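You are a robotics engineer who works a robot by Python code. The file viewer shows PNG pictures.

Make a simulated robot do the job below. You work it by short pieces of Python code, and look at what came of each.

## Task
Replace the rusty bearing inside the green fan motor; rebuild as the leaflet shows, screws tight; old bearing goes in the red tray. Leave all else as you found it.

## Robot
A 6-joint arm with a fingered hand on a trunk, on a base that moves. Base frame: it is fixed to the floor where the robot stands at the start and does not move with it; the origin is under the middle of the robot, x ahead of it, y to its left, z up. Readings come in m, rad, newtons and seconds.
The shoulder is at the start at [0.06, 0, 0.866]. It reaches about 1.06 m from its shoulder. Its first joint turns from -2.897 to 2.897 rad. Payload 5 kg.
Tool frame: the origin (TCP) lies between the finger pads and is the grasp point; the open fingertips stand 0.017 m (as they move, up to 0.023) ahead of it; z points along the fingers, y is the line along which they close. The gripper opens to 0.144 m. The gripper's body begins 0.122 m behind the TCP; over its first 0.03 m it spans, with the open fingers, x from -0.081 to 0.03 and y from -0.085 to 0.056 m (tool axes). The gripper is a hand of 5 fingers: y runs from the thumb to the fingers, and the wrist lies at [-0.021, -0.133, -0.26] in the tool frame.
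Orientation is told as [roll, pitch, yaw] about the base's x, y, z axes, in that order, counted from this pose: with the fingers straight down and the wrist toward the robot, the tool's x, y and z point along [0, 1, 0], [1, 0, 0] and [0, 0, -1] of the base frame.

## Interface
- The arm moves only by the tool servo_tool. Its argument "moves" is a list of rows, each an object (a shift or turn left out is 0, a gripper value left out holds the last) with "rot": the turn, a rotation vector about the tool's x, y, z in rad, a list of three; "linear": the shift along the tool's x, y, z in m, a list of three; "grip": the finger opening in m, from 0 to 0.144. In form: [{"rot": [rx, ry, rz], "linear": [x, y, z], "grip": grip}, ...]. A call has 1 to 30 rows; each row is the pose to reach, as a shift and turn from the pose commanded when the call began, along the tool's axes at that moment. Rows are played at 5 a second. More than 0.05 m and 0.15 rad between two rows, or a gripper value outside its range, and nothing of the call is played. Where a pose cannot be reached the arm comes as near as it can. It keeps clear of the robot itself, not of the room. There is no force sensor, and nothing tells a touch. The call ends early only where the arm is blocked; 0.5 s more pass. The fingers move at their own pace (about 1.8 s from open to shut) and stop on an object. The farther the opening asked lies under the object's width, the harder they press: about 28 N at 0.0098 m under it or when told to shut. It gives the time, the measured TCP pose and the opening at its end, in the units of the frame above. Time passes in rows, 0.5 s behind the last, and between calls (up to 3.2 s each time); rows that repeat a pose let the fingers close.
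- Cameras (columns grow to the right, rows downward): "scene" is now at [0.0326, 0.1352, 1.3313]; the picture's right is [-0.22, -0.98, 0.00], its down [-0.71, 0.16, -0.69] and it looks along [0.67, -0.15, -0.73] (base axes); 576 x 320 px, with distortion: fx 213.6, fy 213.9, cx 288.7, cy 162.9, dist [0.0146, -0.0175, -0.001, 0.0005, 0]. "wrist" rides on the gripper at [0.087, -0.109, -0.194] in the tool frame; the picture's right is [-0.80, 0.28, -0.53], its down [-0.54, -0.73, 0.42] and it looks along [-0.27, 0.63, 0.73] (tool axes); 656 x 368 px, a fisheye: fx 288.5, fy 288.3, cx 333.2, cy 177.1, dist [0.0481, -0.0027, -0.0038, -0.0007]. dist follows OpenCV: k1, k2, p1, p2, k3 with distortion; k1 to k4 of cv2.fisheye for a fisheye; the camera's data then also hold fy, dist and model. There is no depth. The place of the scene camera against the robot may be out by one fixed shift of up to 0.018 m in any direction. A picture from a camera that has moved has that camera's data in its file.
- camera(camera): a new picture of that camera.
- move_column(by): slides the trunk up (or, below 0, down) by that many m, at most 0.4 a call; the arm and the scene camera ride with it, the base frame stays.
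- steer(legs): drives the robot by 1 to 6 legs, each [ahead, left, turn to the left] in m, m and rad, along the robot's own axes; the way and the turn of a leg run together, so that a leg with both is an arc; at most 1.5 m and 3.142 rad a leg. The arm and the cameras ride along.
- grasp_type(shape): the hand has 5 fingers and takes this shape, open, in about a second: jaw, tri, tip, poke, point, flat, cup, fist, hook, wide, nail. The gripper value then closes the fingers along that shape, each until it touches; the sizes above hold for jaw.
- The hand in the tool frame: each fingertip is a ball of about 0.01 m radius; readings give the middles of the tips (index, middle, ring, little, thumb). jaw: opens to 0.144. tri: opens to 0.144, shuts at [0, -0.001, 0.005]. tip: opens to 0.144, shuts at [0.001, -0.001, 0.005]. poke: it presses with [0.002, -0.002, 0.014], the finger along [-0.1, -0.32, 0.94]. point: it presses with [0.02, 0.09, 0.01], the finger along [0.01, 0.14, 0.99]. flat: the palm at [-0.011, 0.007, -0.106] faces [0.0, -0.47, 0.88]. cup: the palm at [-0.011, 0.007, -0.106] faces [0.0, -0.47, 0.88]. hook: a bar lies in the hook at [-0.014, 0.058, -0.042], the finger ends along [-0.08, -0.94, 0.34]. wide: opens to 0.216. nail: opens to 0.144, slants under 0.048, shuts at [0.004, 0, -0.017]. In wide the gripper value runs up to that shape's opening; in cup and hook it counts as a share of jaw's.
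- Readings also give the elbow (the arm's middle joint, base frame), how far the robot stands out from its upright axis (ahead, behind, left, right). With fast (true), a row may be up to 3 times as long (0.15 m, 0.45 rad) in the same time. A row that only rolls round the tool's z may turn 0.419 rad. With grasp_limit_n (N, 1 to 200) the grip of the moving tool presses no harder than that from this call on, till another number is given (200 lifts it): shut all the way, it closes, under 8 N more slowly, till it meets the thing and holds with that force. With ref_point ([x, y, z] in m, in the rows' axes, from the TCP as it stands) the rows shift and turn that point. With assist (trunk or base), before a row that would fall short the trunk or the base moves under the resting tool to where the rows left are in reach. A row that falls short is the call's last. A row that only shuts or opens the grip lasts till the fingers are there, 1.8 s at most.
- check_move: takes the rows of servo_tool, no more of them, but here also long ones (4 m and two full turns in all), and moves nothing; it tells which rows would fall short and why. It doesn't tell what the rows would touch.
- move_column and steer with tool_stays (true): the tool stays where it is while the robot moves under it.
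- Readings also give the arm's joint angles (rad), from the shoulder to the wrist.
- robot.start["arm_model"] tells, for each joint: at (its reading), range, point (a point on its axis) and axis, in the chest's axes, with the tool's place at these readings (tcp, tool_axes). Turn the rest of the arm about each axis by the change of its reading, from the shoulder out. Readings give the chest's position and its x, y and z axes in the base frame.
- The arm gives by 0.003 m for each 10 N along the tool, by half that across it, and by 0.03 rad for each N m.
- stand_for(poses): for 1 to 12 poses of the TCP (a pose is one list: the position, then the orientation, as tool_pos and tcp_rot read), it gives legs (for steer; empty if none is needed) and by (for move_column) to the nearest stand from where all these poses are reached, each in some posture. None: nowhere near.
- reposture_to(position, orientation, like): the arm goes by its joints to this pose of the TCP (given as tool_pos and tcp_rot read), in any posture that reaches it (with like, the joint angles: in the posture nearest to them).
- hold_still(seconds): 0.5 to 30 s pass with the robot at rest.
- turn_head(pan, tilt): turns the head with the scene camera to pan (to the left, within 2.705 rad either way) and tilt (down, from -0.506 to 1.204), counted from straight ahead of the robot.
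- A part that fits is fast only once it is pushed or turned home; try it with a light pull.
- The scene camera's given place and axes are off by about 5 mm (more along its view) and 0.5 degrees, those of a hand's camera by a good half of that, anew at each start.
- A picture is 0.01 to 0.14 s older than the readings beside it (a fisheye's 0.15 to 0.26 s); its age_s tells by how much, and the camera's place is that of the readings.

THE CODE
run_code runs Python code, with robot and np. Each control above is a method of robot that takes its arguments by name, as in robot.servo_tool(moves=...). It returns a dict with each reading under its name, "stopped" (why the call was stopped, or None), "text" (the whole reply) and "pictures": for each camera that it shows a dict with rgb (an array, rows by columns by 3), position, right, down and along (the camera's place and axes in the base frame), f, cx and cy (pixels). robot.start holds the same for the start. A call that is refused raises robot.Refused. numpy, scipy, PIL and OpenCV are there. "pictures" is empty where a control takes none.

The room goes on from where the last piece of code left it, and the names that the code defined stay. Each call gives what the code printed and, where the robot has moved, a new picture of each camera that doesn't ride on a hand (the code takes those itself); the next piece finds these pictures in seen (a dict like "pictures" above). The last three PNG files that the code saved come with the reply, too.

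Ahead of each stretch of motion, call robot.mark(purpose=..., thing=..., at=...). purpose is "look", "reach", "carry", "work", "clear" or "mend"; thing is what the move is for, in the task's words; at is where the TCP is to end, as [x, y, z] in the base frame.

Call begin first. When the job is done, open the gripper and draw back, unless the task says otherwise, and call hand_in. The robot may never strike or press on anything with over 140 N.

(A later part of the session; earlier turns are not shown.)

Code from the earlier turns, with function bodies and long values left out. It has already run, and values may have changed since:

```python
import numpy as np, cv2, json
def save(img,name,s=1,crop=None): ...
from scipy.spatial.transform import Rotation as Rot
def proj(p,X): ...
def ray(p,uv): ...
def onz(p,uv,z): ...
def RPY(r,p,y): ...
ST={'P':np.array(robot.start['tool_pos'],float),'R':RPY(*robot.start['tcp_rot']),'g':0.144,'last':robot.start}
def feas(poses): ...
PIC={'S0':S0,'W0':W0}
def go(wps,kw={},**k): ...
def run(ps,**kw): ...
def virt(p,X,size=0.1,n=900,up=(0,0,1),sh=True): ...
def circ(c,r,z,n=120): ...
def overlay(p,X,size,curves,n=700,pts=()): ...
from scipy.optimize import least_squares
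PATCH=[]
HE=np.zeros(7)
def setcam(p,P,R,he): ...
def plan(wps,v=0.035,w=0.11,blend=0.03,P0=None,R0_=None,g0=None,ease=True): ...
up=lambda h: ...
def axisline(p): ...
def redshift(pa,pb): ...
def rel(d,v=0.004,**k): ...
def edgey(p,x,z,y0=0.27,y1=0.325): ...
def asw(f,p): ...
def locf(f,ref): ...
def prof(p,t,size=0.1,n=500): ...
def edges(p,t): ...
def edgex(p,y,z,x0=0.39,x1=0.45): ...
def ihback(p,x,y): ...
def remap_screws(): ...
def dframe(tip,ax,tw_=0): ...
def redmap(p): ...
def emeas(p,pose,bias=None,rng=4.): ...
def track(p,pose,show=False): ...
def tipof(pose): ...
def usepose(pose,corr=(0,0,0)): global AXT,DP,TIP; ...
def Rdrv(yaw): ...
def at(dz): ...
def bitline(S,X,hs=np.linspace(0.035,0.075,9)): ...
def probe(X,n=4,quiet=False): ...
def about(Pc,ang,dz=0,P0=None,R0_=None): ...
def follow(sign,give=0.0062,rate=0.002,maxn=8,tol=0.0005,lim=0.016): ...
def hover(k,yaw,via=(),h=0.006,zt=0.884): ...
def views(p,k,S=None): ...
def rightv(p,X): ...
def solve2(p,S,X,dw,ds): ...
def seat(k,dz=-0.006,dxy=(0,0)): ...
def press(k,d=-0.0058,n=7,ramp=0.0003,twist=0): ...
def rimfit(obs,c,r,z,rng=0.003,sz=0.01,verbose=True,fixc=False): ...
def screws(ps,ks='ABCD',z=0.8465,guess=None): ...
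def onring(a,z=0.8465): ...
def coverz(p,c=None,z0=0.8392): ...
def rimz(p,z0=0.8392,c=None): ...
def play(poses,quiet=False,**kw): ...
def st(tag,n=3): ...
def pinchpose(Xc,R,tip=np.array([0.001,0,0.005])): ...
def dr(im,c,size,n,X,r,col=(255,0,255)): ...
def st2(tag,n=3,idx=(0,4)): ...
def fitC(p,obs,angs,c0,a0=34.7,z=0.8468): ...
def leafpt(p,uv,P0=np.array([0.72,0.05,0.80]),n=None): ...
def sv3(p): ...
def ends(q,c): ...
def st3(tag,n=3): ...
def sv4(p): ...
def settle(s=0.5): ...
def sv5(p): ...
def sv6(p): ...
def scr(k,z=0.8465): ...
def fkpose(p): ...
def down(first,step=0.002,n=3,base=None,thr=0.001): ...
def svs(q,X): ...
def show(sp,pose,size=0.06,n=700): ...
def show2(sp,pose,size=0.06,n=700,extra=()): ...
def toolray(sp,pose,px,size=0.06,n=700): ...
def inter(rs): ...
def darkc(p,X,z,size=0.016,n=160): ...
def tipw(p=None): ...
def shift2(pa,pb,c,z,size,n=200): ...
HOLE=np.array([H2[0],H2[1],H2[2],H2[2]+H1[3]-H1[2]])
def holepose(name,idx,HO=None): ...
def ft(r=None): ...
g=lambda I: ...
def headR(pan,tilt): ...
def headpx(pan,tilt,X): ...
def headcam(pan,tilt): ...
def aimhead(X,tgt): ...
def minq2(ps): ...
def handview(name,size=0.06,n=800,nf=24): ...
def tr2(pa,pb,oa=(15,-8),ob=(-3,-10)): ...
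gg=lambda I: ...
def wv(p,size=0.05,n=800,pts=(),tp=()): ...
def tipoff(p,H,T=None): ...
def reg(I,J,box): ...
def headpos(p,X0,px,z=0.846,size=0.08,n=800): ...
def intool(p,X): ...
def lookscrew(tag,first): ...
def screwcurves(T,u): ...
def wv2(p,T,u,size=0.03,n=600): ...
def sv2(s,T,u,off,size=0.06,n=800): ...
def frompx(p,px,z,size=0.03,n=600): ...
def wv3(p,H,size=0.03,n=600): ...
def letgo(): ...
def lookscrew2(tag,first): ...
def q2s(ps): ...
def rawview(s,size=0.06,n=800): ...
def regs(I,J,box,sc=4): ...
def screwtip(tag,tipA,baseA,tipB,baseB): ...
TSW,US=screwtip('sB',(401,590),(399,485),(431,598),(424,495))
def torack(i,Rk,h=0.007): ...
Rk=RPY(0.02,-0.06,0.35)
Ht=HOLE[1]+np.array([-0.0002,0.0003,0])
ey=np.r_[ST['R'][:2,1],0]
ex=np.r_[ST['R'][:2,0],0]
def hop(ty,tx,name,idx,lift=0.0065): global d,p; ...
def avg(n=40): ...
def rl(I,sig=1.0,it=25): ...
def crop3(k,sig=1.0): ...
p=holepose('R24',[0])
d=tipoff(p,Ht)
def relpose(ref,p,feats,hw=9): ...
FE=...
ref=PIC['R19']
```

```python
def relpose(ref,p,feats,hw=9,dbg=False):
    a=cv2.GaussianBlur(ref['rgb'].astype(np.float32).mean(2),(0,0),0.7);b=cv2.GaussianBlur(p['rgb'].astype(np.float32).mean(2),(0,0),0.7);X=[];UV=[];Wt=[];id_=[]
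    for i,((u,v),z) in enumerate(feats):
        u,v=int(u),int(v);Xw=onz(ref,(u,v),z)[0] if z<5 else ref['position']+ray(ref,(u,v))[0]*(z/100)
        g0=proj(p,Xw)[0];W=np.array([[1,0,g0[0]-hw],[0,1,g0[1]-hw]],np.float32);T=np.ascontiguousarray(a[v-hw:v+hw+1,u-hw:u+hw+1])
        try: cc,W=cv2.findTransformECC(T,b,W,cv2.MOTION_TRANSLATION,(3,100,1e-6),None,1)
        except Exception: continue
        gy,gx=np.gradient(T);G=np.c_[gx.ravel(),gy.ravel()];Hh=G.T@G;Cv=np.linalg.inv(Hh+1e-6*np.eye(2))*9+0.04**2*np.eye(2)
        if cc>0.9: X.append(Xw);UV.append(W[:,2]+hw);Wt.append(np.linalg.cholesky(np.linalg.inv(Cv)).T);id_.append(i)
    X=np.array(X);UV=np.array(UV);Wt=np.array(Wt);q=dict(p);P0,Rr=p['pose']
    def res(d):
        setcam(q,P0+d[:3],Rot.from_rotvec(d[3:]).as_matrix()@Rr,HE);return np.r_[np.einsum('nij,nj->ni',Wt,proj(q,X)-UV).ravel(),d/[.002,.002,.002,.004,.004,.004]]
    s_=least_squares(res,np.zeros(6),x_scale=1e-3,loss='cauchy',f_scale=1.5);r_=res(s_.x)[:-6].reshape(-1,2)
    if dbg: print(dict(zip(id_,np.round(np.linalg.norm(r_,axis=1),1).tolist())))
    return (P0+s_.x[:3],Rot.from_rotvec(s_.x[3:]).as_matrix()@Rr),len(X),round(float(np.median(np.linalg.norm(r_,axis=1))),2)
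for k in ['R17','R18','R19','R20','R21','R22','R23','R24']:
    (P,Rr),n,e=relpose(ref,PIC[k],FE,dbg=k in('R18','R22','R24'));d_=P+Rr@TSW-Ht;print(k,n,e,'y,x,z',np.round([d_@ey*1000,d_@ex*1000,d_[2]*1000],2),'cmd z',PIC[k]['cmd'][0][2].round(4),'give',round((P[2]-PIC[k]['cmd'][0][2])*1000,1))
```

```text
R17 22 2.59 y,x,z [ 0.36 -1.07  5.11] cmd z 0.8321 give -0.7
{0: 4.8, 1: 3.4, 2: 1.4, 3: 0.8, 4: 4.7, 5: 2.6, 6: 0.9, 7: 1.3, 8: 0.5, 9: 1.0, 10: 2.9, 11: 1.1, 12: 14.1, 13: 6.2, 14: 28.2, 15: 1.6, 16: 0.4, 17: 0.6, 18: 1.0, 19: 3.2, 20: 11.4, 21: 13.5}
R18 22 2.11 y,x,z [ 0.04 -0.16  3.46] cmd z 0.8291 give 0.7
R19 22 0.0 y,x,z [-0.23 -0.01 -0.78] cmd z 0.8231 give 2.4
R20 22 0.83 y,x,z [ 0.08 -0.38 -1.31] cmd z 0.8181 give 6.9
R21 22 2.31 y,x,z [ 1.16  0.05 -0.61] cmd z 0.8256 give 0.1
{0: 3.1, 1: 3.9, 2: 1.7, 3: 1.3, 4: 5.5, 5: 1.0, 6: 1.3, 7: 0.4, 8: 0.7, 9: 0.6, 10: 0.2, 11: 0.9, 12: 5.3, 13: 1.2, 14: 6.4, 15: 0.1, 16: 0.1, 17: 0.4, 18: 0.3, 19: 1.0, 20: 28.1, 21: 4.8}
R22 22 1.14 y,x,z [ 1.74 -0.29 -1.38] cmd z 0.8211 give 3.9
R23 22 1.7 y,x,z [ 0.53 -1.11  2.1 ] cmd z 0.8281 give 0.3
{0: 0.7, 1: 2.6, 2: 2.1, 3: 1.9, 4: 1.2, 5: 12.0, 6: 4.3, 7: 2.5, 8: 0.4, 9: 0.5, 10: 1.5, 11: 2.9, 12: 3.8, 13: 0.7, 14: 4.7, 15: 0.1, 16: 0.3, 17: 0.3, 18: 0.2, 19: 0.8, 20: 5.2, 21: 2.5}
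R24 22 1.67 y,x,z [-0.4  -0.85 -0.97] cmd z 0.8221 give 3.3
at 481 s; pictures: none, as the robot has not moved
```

```python
first=[(ST['P']+up(0.02),None,None,0.012),((0.635,-0.36,0.95),RPY(0,-0.1,0.35)),((0.58,-0.32,1.07),RPY(0.0,-0.15,0.35)),((0.48,-0.05,1.18),RPY(0.15,0.0,0.45)),((0.35,0.24,1.24),RPY(0.3,0.2,0.5))]
lookscrew2('sB2',first)
```

```text
32 (np.float64(8.041504231783827e-06), np.float64(0.06864298281542103), np.float64(0.11982961254699831), array([-0.8517, -0.2859,  0.    ,  1.1024, -0.7656,  2.3057, -0.3237])) -0.2871501899428105
t 488.4 pos [0.23, 0.2764, 1.2588] rot [0.303, 0.217, 0.499] w 0.0 | err mm [-0.5 -0.4  0.4] mrad [ 3.  0. -2.] stopped None
t 489.3 pos [0.2196, 0.2791, 1.2612] rot [0.301, 0.216, 0.498] w 0.0 | err mm [-0.4 -0.9  1.2] mrad [ 3. -3. -2.] stopped None
[[5.1, 9.4, -15.4], [3.0, -13.1, -17.9]]
view dir [0.1001 0.9921 0.0758]
t 493.0 pos [0.2201, 0.2794, 1.2611] rot [0.098, -0.099, 1.897] w 0.0 | err mm [ 0.1 -0.6  1.1] mrad [-0. -2. -3.] stopped None
[[5.1, 9.4, -15.4], [3.0, -13.1, -17.9]]
view dir [-0.9494  0.2525  0.1865]
at 493 s; pictures: scene, a.png
```

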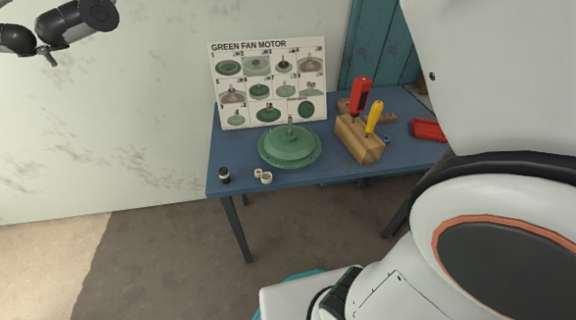

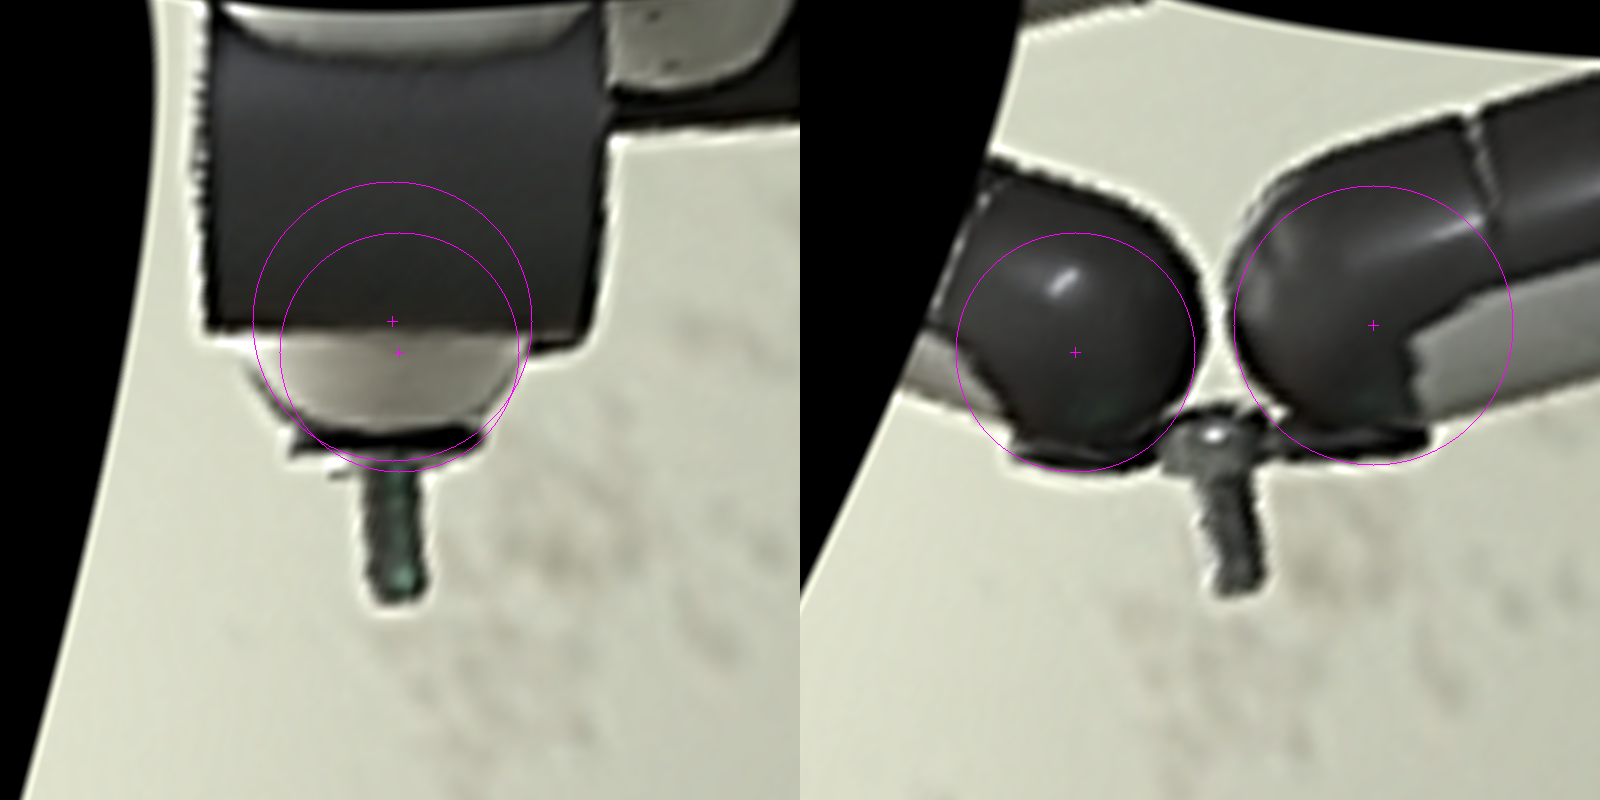

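```python
TSold=TSW.copy()
TSW,US=screwtip('sB2',(399,600),(392,490),(441,589),(424,490));print((TSW-TSold)*1000)
# where the hole lay relative to the tip along the line of sight, in each try
for k in ['R19','R20','R22','R24']:
    P,Rr=relpose(ref,PIC[k],FE)[0];q=dict(PIC[k]);setcam(q,P,Rr,HE)
    for T in (TSold,TSW):
        t=P+Rr@T;X=onz(q,proj(q,t),Ht[2])[0]-Ht;print(k,np.round([X@ey*1000,X@ex*1000,(t-Ht)[2]*1000],2),end='  ')
    print()
```

```text
thumb [  3.3484 -11.477  -18.5333] cc 0.99 0.995 0.998 tip [ 3.1473 -1.7875  3.6081] 0.14 u [-0.0866 -0.1438  0.9858]
[-0.4754 -0.4738  0.1091]
R19 [-0.71  0.32 -0.78]  R19 [-1.26 -0.09 -0.93]  
R20 [-0.72  0.17 -1.31]  R20 [-1.28 -0.23 -1.45]  
R22 [ 0.9   0.29 -1.38]  R22 [ 0.35 -0.11 -1.53]  
R24 [-0.99 -0.44 -0.97]  R24 [-1.55 -0.84 -1.12]
at 493 s; pictures: none, as the robot has not moved
```

```python
torack(1,Rk,h=0.004)
def meas(name):
    global p,d
    p=holepose(name,[0]);(P,Rr),n,e=relpose(ref,p,FE);p['pose']=(P,Rr);setcam(p,P,Rr,HE)
    d=P+Rr@TSW-Ht;print(n,e,'y,x,z',np.round([d@ey*1000,d@ex*1000,d[2]*1000],2),'give',round((P[2]-ST['P'][2])*1000,1),ft())
meas('R25')
```

```text
30 (np.float64(8.532027544248985e-06), np.float64(0.06488824689332412), np.float64(0.120834761136316), array([ 0.76  ,  0.6014,  0.    ,  1.1986,  0.3453,  1.3151, -1.7231])) -0.22238269721344192
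t 500.2 pos [0.6562, -0.3658, 0.8306] rot [0.023, -0.064, 0.352] w 0.0 | err mm [ 0.9 -0.9  1.4] mrad [ 4. -3.  2.] stopped None
[[5.1, 9.4, -15.4], [3.0, -13.1, -17.9]]
22 2.43 y,x,z [ 1.17 -1.61  2.57] give -0.2 [[5.1, 9.4, -15.4], [3.0, -13.1, -17.9]]
at 501 s; pictures: scene
```

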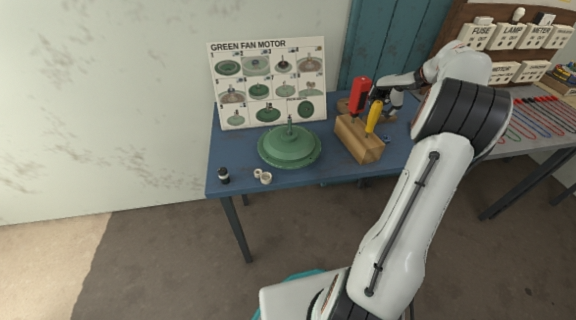

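```python
def nudge(ty,tx,tz,name):
    dd=(ty-d@ey)*ey+(tx-d@ex)*ex;dd[2]=tz-d[2]
    r=rel(dd,v=0.003);settle();meas(name)
nudge(0.00005,-0.0003,0.0003,'R26')
```

```text
t 501.3 pos [0.6542, -0.3648, 0.8281] rot [0.021, -0.062, 0.35] w 0.0 | err mm [ 0.4 -0.8  1.1] mrad [ 2. -2.  0.] stopped None
22 2.14 y,x,z [ 0.32 -0.14  0.92] give 0.4 [[5.1, 9.4, -15.4], [3.0, -13.1, -17.9]]
at 502 s; pictures: scene
```

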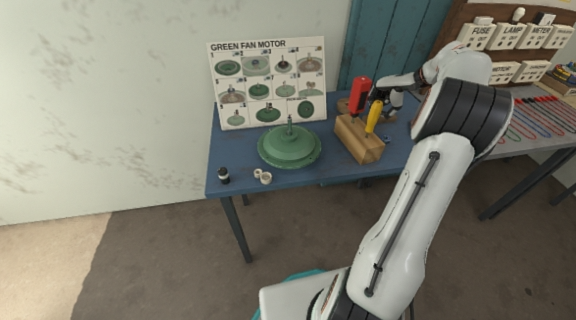

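```python
nudge(0.0,-0.0003,-0.0028,'R27')
```

```text
t 503.0 pos [0.6537, -0.364, 0.8272] rot [0.022, -0.064, 0.35] w 0.0 | err mm [0.1 0.3 4. ] mrad [ 3. -3.  0.] stopped None
22 2.77 y,x,z [-0.66  0.18 -0.93] give 2.3 [[5.1, 9.4, -15.4], [3.0, -13.1, -17.9]]
at 503 s; pictures: scene
```

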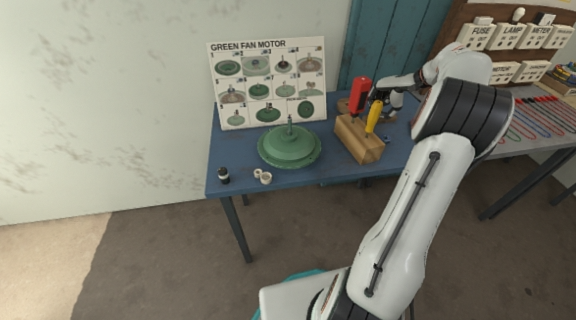

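```python
P0=ST['P'].copy()
r=go([(P0+up(0.0007)+0.0005*ey-0.0003*ex,),(P0+up(0.0007)+0.0013*ey-0.0009*ex,)],v=0.0005,blend=0.0001);settle();meas('R28')
```

```text
t 504.7 pos [0.6538, -0.3649, 0.8271] rot [0.023, -0.064, 0.352] w 0.0 | err mm [-1.3 -0.2  3.2] mrad [ 4. -3.  2.] stopped None
22 1.02 y,x,z [-0.15 -0.96 -1.2 ] give 1.3 [[5.1, 9.4, -15.4], [3.0, -13.1, -17.9]]
at 505 s; pictures: scene
```

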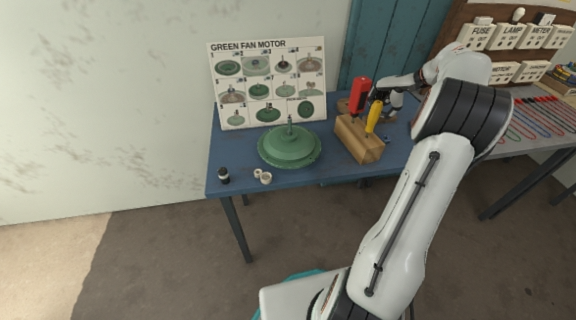

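```python
r=go([(ST['P']-up(0.002)+0.0004*ey,)],v=0.001);settle();meas('R29');save(wv3(p,Ht),'b.png')
```

```text
t 506.3 pos [0.654, -0.3646, 0.827] rot [0.021, -0.062, 0.352] w 0.0 | err mm [-1.5 -0.   5.1] mrad [ 2. -2.  2.] stopped None
22 1.2 y,x,z [ 0.13 -0.8  -1.28] give 3.2 [[5.1, 9.4, -15.4], [3.0, -13.1, -17.9]]
at 507 s; pictures: scene, b.png
```

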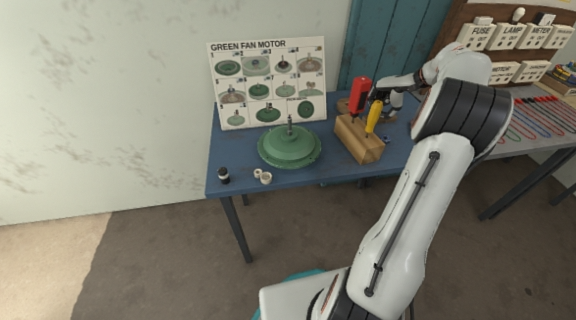

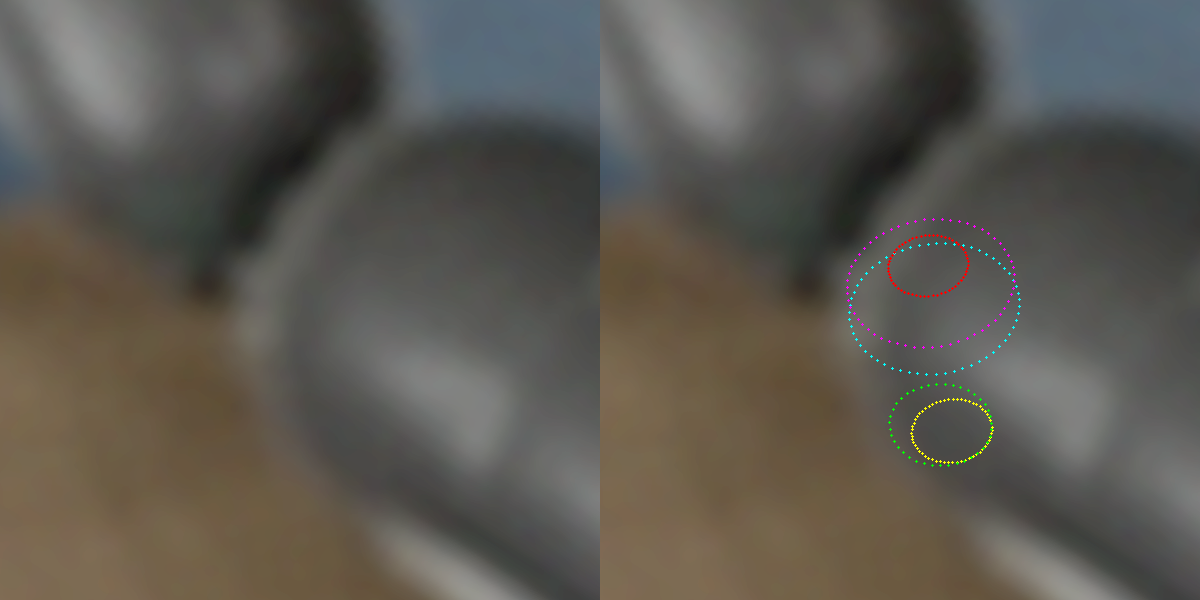

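```python
def hop2(ty,tx,name,give):
    dd=(ty-d@ey)*ey+(tx-d@ex)*ex;L=up(give+0.0012)
    r=go([(ST['P']+L,),(ST['P']+L+dd,)],v=0.004,blend=0.0003);settle();meas(name)
hop2(0.0013,0.0003,'R30',0.003)
```

```text
t 507.9 pos [0.657, -0.3627, 0.8276] rot [0.021, -0.061, 0.349] w 0.0 | err mm [0.8 0.4 1.5] mrad [ 1. -1. -1.] stopped None
22 1.54 y,x,z [2.28 0.95 0.01] give 0.3 [[5.3, 7.9, -16.2], [3.0, -13.1, -17.9]]
at 508 s; pictures: scene
```

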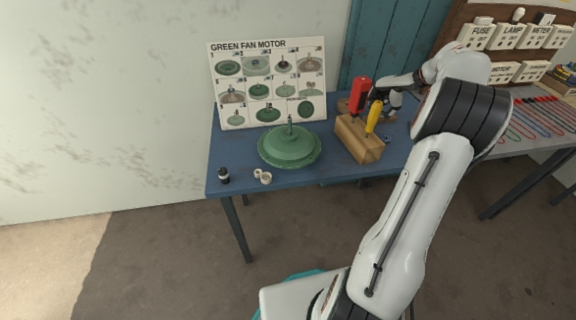

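```python
PIC['R30']['rgb']=np.clip(avg(30),0,255).astype(np.uint8)
save(np.hstack([crop3(k) for k in ['R23','R29','R30']]),'a.png')
for k in ['R23','R25','R27','R29']:
    print(k,'index',reg(PIC[k]['rgb'],PIC['R30']['rgb'],(324,200,354,228)),'thumb',reg(PIC[k]['rgb'],PIC['R30']['rgb'],(324,234,354,262)))
```

```text
R23 index (array([0.08, 0.16]), 0.994) thumb (array([0.44, 0.33]), 0.991)
R25 index (array([ 0.23, -0.12]), 0.993) thumb (array([-0.17,  0.59]), 0.994)
R27 index (array([0.35, 0.41]), 0.993) thumb (array([0.26, 0.56]), 0.99)
R29 index (array([0.43, 0.31]), 0.99) thumb (array([0.22, 0.71]), 0.991)
at 508 s; pictures: a.png
```

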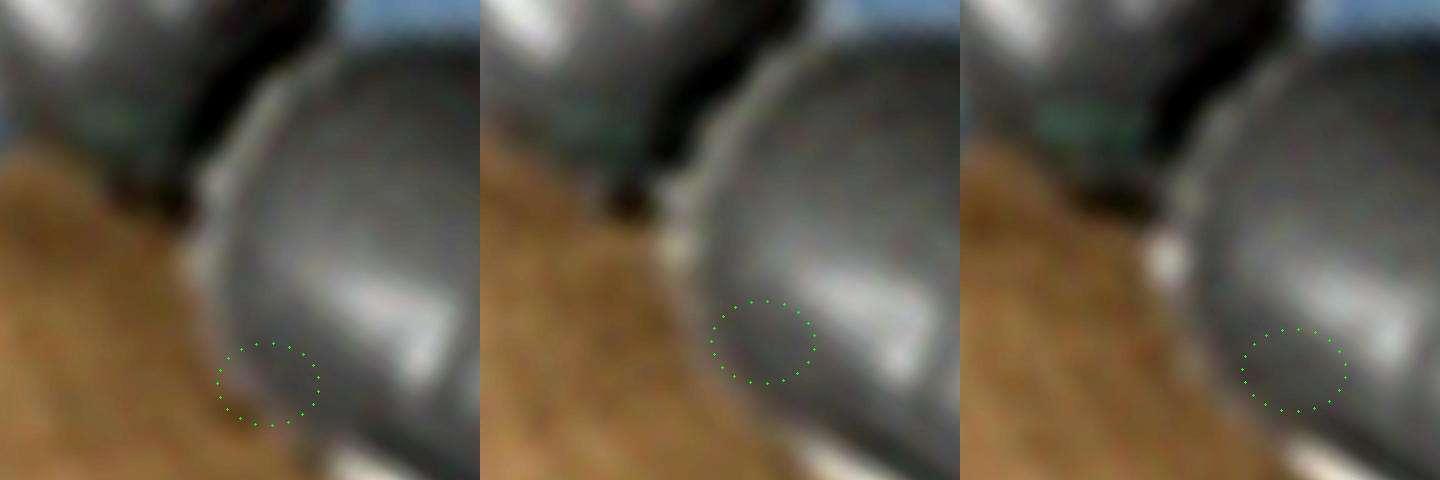

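```python
dd=(0.0016-d@ey)*ey+(0.0003-d@ex)*ex
r=go([(ST['P']+dd,),(ST['P']+dd-up(0.003),)],v=0.0015,blend=0.0002);settle();meas('R31')
```

```text
t 509.9 pos [0.6563, -0.3638, 0.8276] rot [0.023, -0.062, 0.35] w 0.0 | err mm [0.5 0.2 4.5] mrad [ 3. -1.  0.] stopped None
22 2.46 y,x,z [ 1.23 -0.15 -0.86] give 2.4 [[6.6, 7.5, -15.1], [3.0, -13.1, -17.9]]
at 510 s; pictures: scene
```

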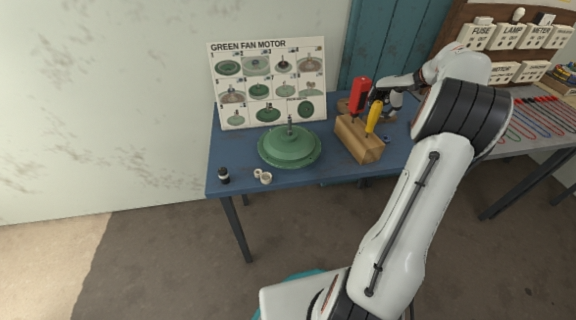

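```python
print(ST['last']['text'][:600])
Rk2=RPY(0.07,0.24,0.35);print(Rk2@US)
tipc=ST['P']+ST['R']@TSW   # commanded tip
base=tipc+(-0.0025-d@ey)*ey+(0-d@ex)*ex+up(0.002+0.004)
def attip(T,R): return (T-R@TSW,R)
wps=[attip(tipc+up(0.005),ST['R'])+(None,0.004),attip(base+up(0.001),RPY(0.045,0.09,0.35)),attip(base,Rk2)]
ps=plan(wps,v=0.004,w=0.06,blend=0.001);print(len(ps),feas(ps))
r=run(ps);settle()
p=holepose('R32',[0]);d=tipoff(p,Ht);print('y,x',d@ey*1000,d@ex*1000);save(p['rgb'],'w.png',2);save(wv3(p,Ht),'b.png')
```

```text
t: 510.4
tool_pos: [0.6564, -0.3637, 0.8278]
tcp_rot: [0.023, -0.062, 0.35]
gripper_width: 0.0
shape: nail
fingertips: [[0.0066, 0.0075, -0.0151], [-0.0121, -0.003, -0.0816], [-0.0353, -0.0071, -0.0897], [-0.0515, -0.0078, -0.0978], [0.003, -0.0131, -0.0179]]
joint angles: [0.759, 0.597, 0.0, 1.21, 0.354, 1.309, -1.728]
elbow: [0.2282, -0.1578, 1.1383]
trunk travel left (down, up): [-0.275, 0.315]
robot x, y, heading: [0.0023, 0.0025, -0.002]
stands out: [0.72, 0.319, 0.319, 0.501]
chest position: [0.0012, -0.0002, 0.8657]
chest axes: [[1.0, 0.0, -0.001], [0.0, 1.0, 0.0007], [0.001, -0.0007, 1
[-0.3462 -0.145  -0.9269]
9 (np.float64(6.843895739529118e-06), np.float64(0.0592951631294103), np.float64(0.08207882942292827), array([ 0.6655,  0.7806,  0.    ,  0.8341, -0.1086,  1.6364, -1.523 ]))
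t 512.5 pos [0.6529, -0.3673, 0.8304] rot [0.066, 0.235, 0.352] w 0.0 | err mm [-0.3 -2.4  2. ] mrad [-2. -6.  3.] stopped None
tip-hole mm [-3.09 -0.95  4.74] [[4.7, 8.3, -14.4], [3.8, -12.9, -17.5]]
y,x -3.2238982343584075 0.17632121754885757
at 513 s; pictures: scene, w.png, b.png
```

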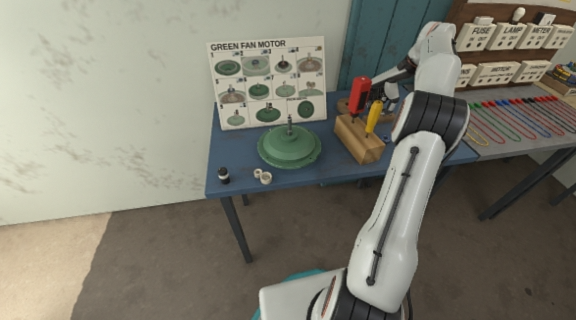

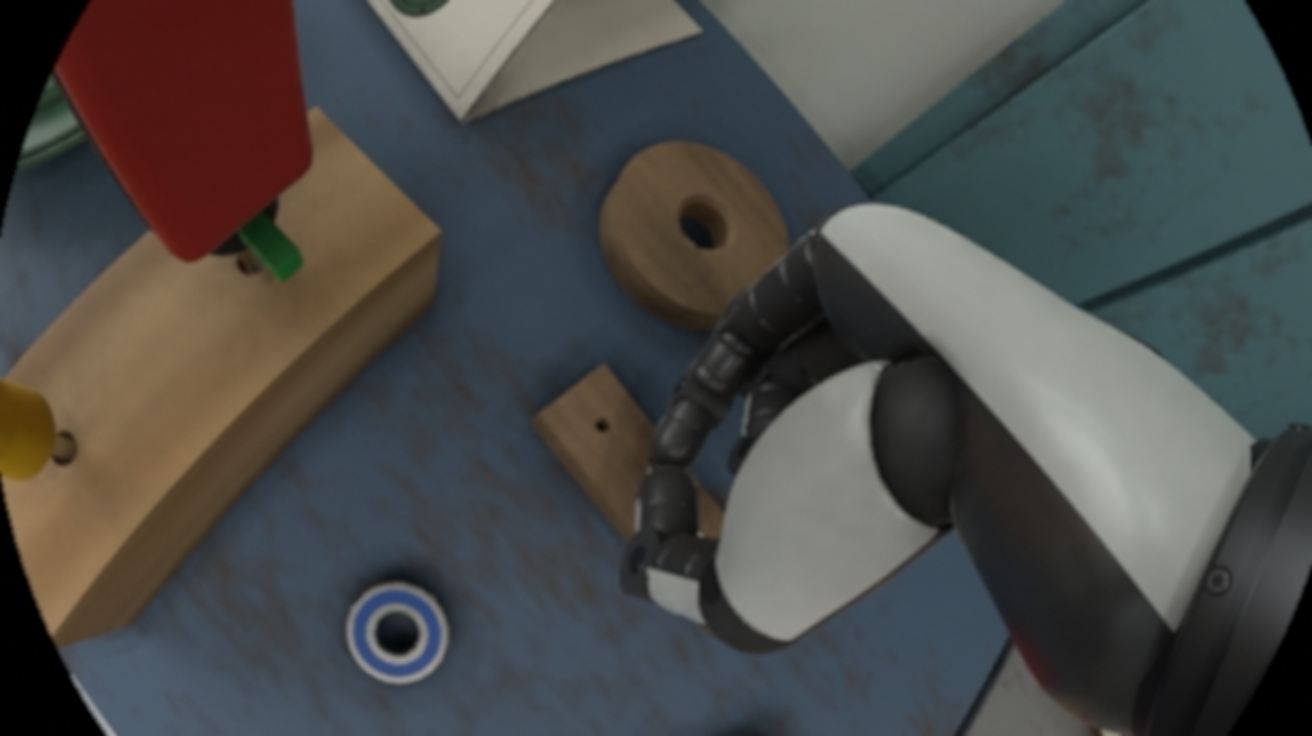

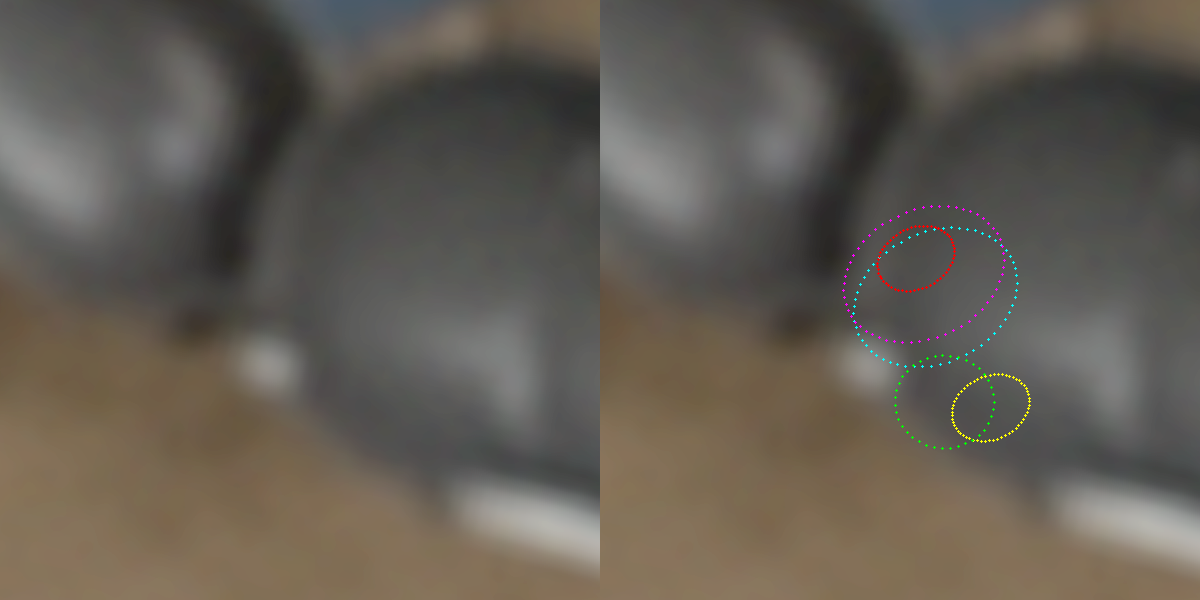

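```python
TSW=TSW+np.array([0.001,0,0])
ref=PIC['R32'];FE=[((301,212),0.8228),((302,186),0.8228),((270,209),0.8228),((351,111),0.833),((199,316),0.811),((178,308),0.811),((217,326),0.811),((123,132),0.872),((217,115),0.872),((32,223),0.872),((232,57),0.802),((347,15),0.80),((143,135),0.90),((560,55),52),((615,163),52),((265,88),0.8),((225,190),0.8),((120,290),0.8),((280,310),0.8),((430,92),0.8),((95,126),0.93),((490,338),0.8)]
meas('R32b');nudge(-0.0024,0.0,-0.0016,'R33')
```

```text
22 0.21 y,x,z [-3.21  1.18  4.8 ] give 2.0 [[4.7, 8.3, -14.4], [3.8, -12.9, -17.5]]
t 514.5 pos [0.6538, -0.3651, 0.8257] rot [0.071, 0.239, 0.353] w 0.0 | err mm [-0.6  0.7  3.7] mrad [ 1. -1.  3.] stopped None
22 2.9 y,x,z [-2.72  0.94  0.44] give 4.0 [[5.3, 8.1, -14.3], [3.4, -14.1, -18.1]]
at 515 s; pictures: scene
```

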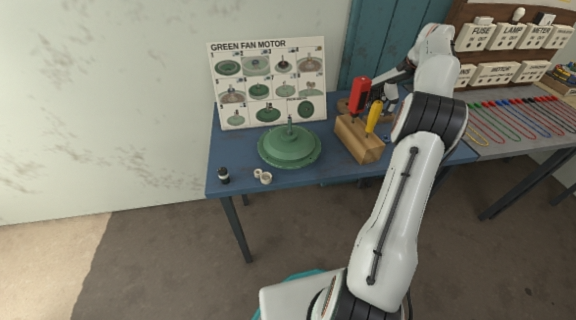

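```python
r=go([(ST['P']+0.0016*ey-0.0008*ex+up(0.0001),)],v=0.0006);settle();meas('R34');save(wv3(p,Ht),'b.png')
```

```text
t 516.2 pos [0.6561, -0.3655, 0.8251] rot [0.072, 0.241, 0.35] w 0.0 | err mm [-0.   0.5  3. ] mrad [ 1.  2. -0.] stopped None
22 2.49 y,x,z [-1.7   0.27  0.11] give 3.6 [[5.3, 8.1, -14.3], [3.1, -11.5, -17.8]]
at 517 s; pictures: scene, b.png
```

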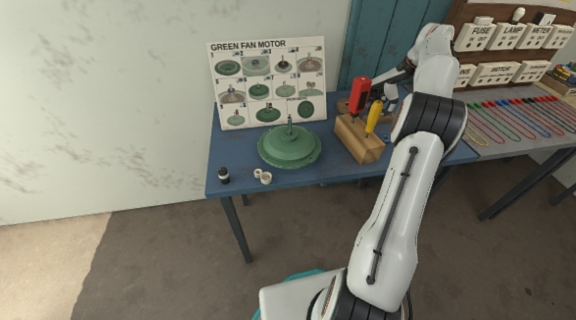

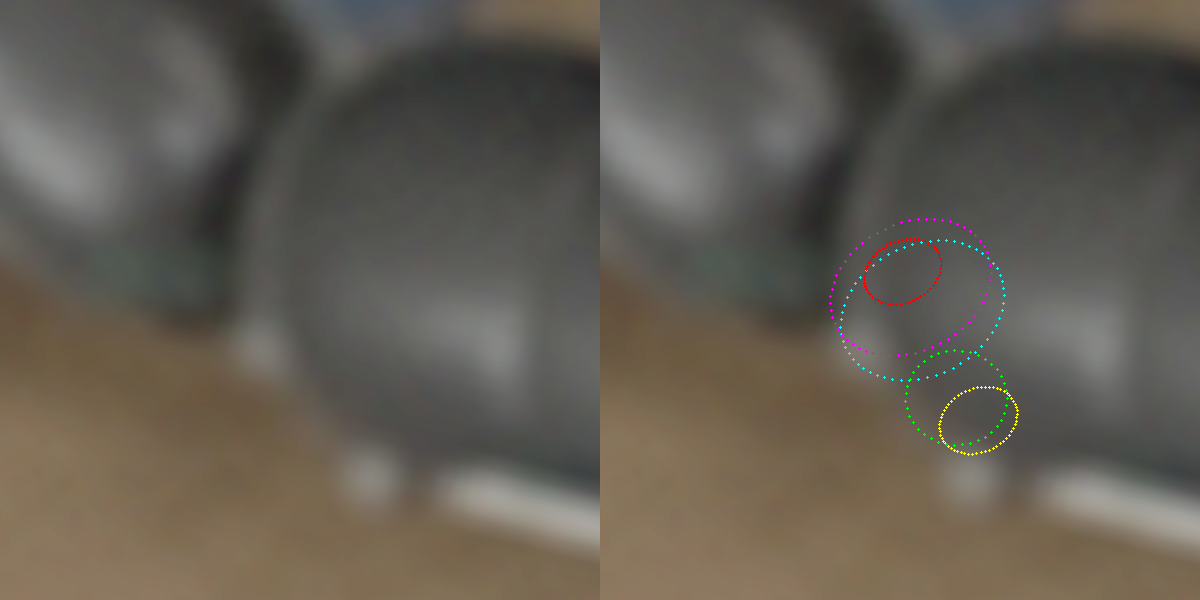

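```python
r=rel(up(0.008),v=0.004);settle();meas('R35');p['rgb']=np.clip(avg(30),0,255).astype(np.uint8)
q=dict(p);q['rgb']=np.clip(rl(p['rgb'],1.0),0,255).astype(np.uint8)
P,Rt=p['pose'];X=P+Rt@np.array([0.006,0.0,-0.008]);im=virt(q,X,0.03,600,sh=False)[0]
save(np.hstack([np.clip((im.astype(float)-15)*2.2,0,255).astype(np.uint8),wv2(p,TSW,US)]),'b.png')
```

```text
t 517.7 pos [0.6562, -0.3664, 0.8315] rot [0.071, 0.24, 0.353] w 0.0 | err mm [ 0.1 -0.4  1.4] mrad [1. 0. 3.] stopped None
22 1.45 y,x,z [-1.69  0.32  6.46] give 1.9 [[5.4, 7.5, -14.8], [3.6, -13.9, -17.2]]
at 518 s; pictures: scene, b.png
```

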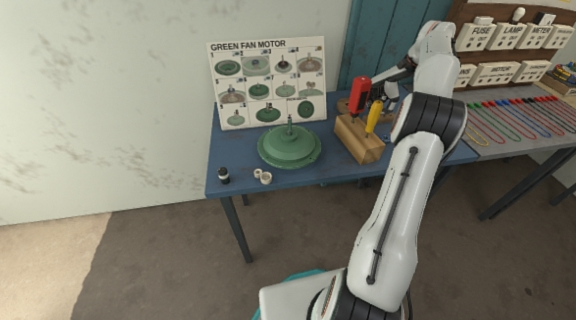

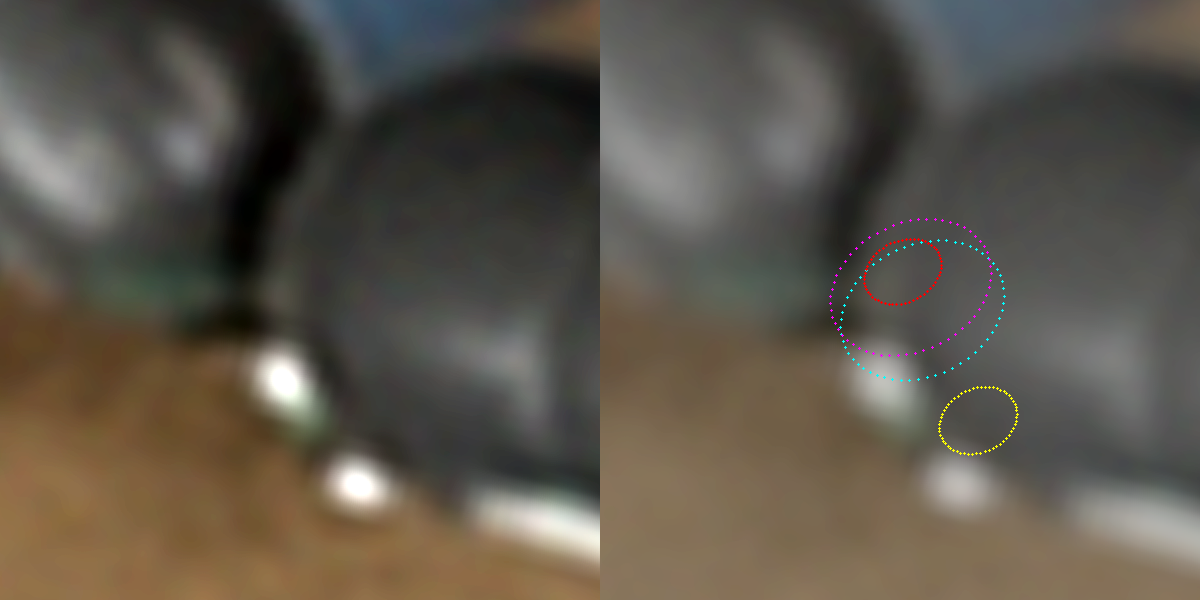

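```python
def poseHT(p,ph,pt,zh=-0.0078,L=0.0112):
    Hd=frompx(p,ph,zh);zs=np.linspace(zh+0.003,zh+0.012,200);Ts=np.array([frompx(p,pt,z) for z in zs[[0,-1]]]);Ts=Ts[0]+(Ts[1]-Ts[0])*np.linspace(0,1,200)[:,None]
    i=np.argmin(abs(np.linalg.norm(Ts-Hd,axis=1)-L));return Ts[i],(Ts[i]-Hd)/L,Hd
T_,u_,Hd=poseHT(p,(338,355),(370,468));print(T_*1000,u_,Hd*1000)
save(np.hstack([wv2(p,None,US),wv2(p,T_,u_)]),'b.png')
```

```text
[ 6.7184 -3.4965  3.3859] [-0.0507  0.0169  0.9987] [ 7.2864 -3.6858 -7.8   ]
at 518 s; pictures: b.png
```

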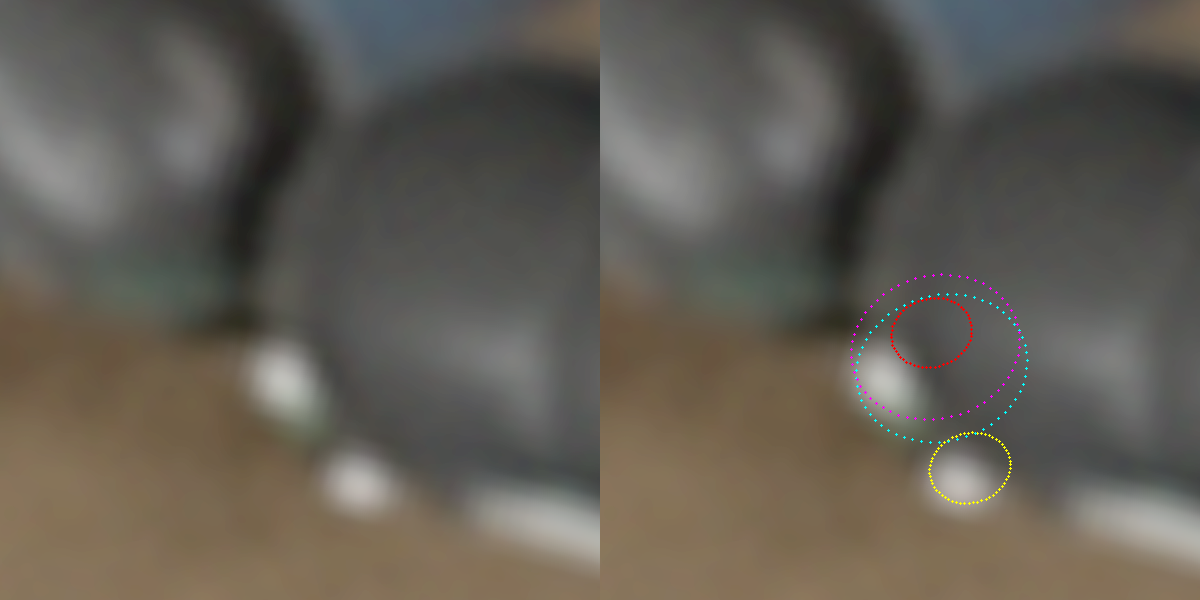

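```python
TSW,US,Hd=poseHT(p,(338,355),(370,470),zh=-0.0068);print(TSW*1000,US,Hd*1000)
d=p['pose'][0]+p['pose'][1]@TSW-Ht;print(d*1000)
Rk3=RPY(0.05,0.10,0.35)
tipc=ST['P']+ST['R']@TSW
r=go([attip(tipc-d+up(0.003),Rk3)],v=0.002,w=0.05);settle()
def both(name):
    global p,d
    p=holepose(name,[0]);p['rgb']=np.clip(avg(24),0,255).astype(np.uint8);d=tipoff(p,Ht);print('y,x',d@ey*1000,d@ex*1000,'give',round((p['pose'][0][2]-ST['P'][2])*1000,1))
    q=dict(p);q['rgb']=np.clip(rl(p['rgb'],1.0),0,255).astype(np.uint8)
    P,Rt=p['pose'];X=P+Rt@np.array([0.006,0.0,-0.008]);im,back,fwd=virt(q,X,0.03,600,sh=False);b=wv2(p,TSW,US)
    for q_ in fwd(circ(Ht,0.00265,Ht[2],40)): cv2.circle(b,(int(q_[0]),int(q_[1])),1,(0,255,0),-1)
    save(np.hstack([np.clip((im.astype(float)-15)*2.2,0,255).astype(np.uint8),b]),'b.png')
both('R36')
```

```text
[ 6.3964 -3.0528  4.3859] [-0.0404  0.0069  0.9987] [ 6.849  -3.1299 -6.8   ]
[-3.7807  1.4037  6.1874]
t 519.7 pos [0.6593, -0.3678, 0.8291] rot [0.049, 0.102, 0.35] w 0.0 | err mm [-0.2 -0.3  1.6] mrad [-2.  2.  0.] stopped None
tip-hole mm [ 0.62 -0.66  2.71] [[4.7, 8.4, -15.3], [2.7, -13.3, -18.4]]
y,x 0.35599418365347907 -0.8352887655820912 give 1.7
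at 520 s; pictures: scene, b.png
```

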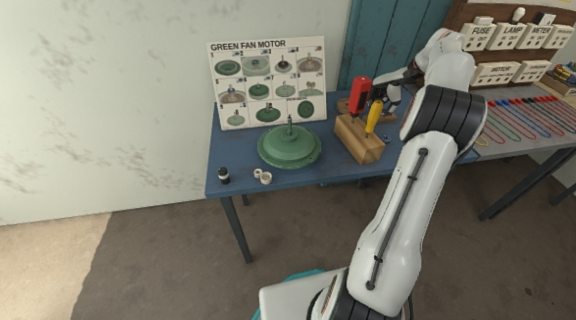

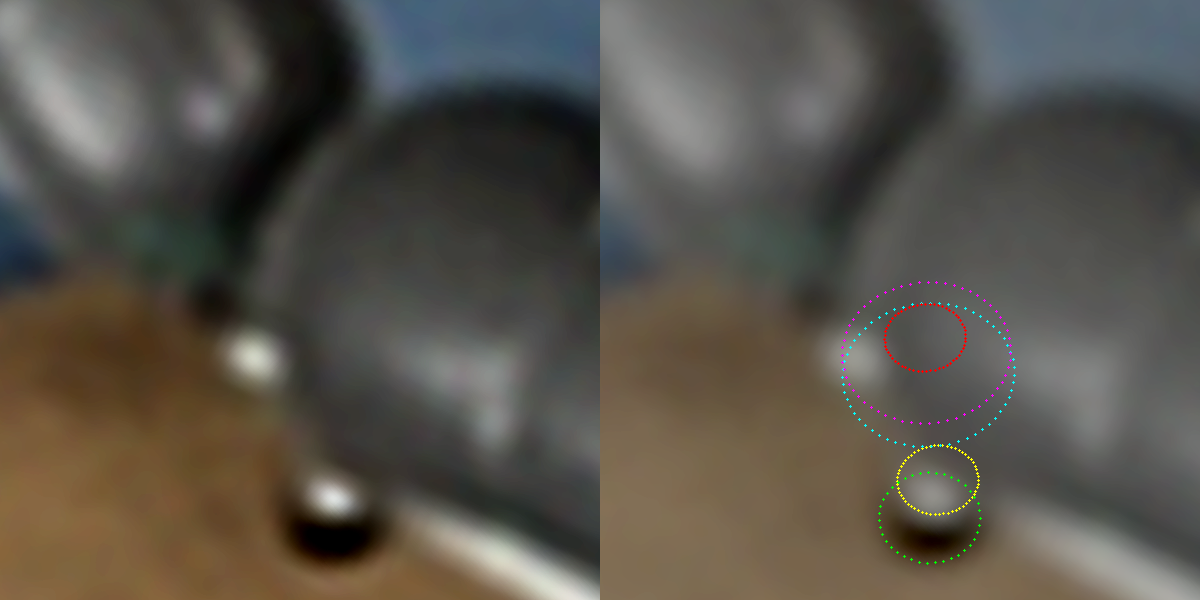

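```python
c=np.array([-0.0005,0.0003,0])
r=go([(ST['P']+c-up(0.0015),),(ST['P']+c-up(0.0052),)],v=0.002,blend=0.0003);settle();both('R37')
```

```text
t 521.5 pos [0.6591, -0.3671, 0.8246] rot [0.049, 0.102, 0.35] w 0.0 | err mm [0.1 0.1 2.3] mrad [-2.  2.  0.] stopped None
tip-hole mm [ 0.42 -0.08 -2.83] [[4.7, 8.4, -15.3], [2.7, -13.3, -18.4]]
y,x 0.36289768426661273 -0.22072543025318542 give 1.4
at 522 s; pictures: scene, b.png
```

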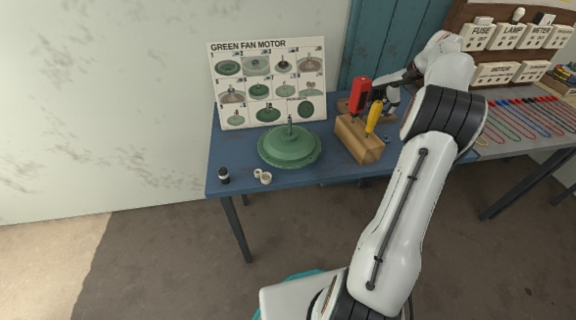

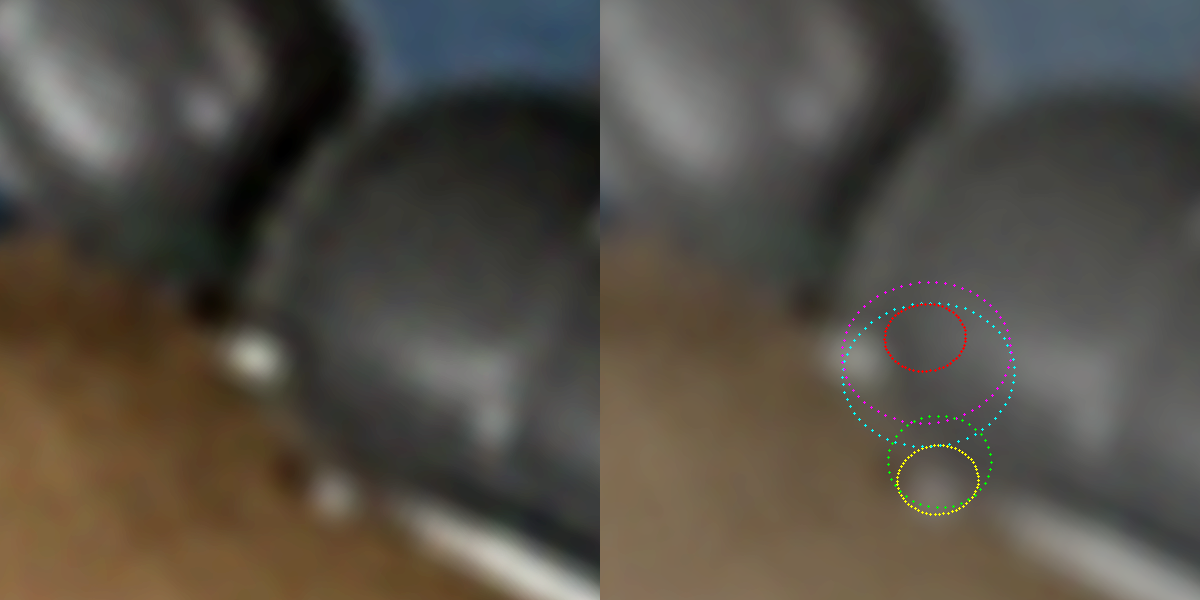

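```python
r=go([(ST['P']-up(0.0045),)],v=0.002);settle();both('R38')
```

```text
t 523.1 pos [0.6586, -0.3674, 0.8203] rot [0.049, 0.102, 0.35] w 0.0 | err mm [-0.4 -0.2  2.5] mrad [-2.  2.  0.] stopped None
tip-hole mm [ 0.16 -0.55 -6.68] [[4.7, 8.4, -15.3], [4.0, -13.6, -18.5]]
y,x -0.03924974550761652 -0.5687733771260814 give 2.0
at 524 s; pictures: scene, b.png
```

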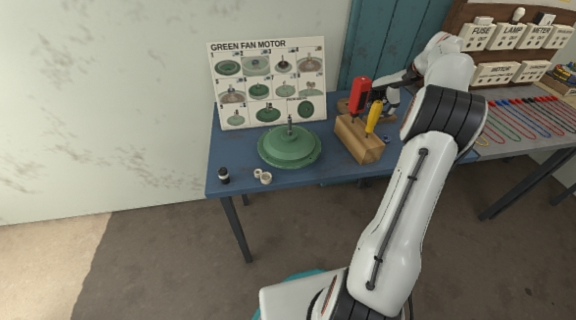

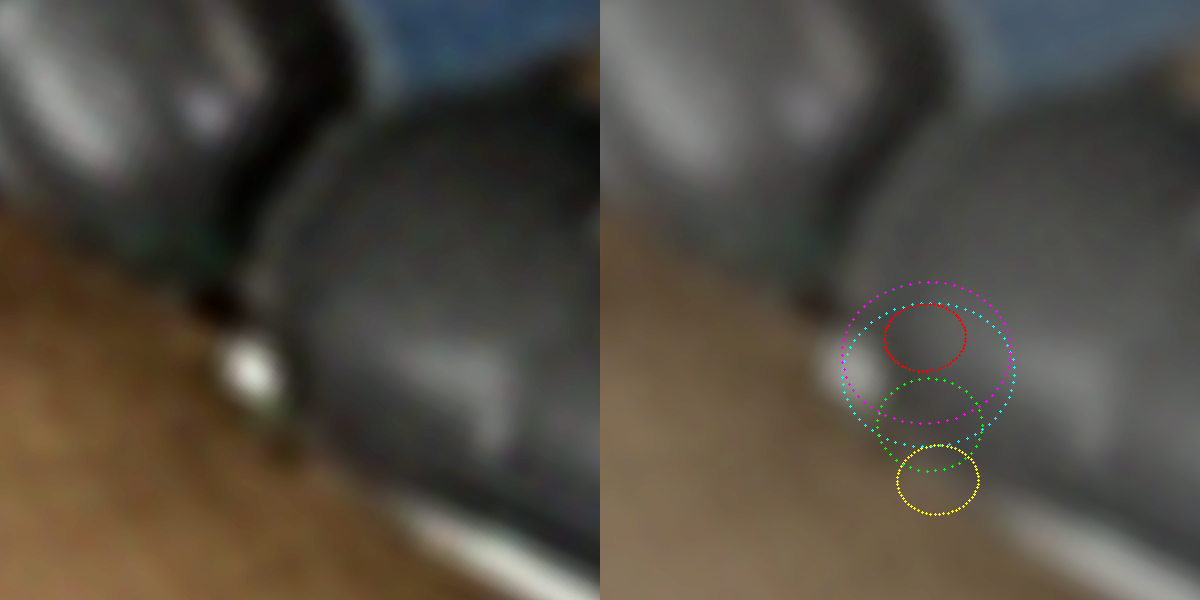

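```python
letgo()
r=go([(ST['P']+up(0.015),None,0.016,0.008),((0.64,-0.385,0.93),RPY(0.0,-0.05,0.3),0.021,0.025)]);settle();print(ft())
p=holepose('R39',[0]);p['rgb']=np.clip(avg(24),0,255).astype(np.uint8);save(g(overlay(p,HOLE[1:3].mean(0),0.14,[],1000,pts=HOLE)),'a.png')
```

```text
t 525.4 pos [0.6586, -0.3675, 0.8202] rot [0.049, 0.102, 0.35] w 0.0132 | err mm [-0.4 -0.3  1.4] mrad [-2.  2.  0.] stopped None
[[5.2, 16.7, -15.3], [3.0, -18.8, -18.3]]
t 527.4 pos [0.6396, -0.3865, 0.9309] rot [-0.001, -0.052, 0.302] w 0.0198 | err mm [-0.4 -1.5  0.9] mrad [-0. -2.  2.] stopped None
[[4.0, 19.8, -15.9], [3.2, -21.2, -17.8]]
at 528 s; pictures: scene, a.png
```

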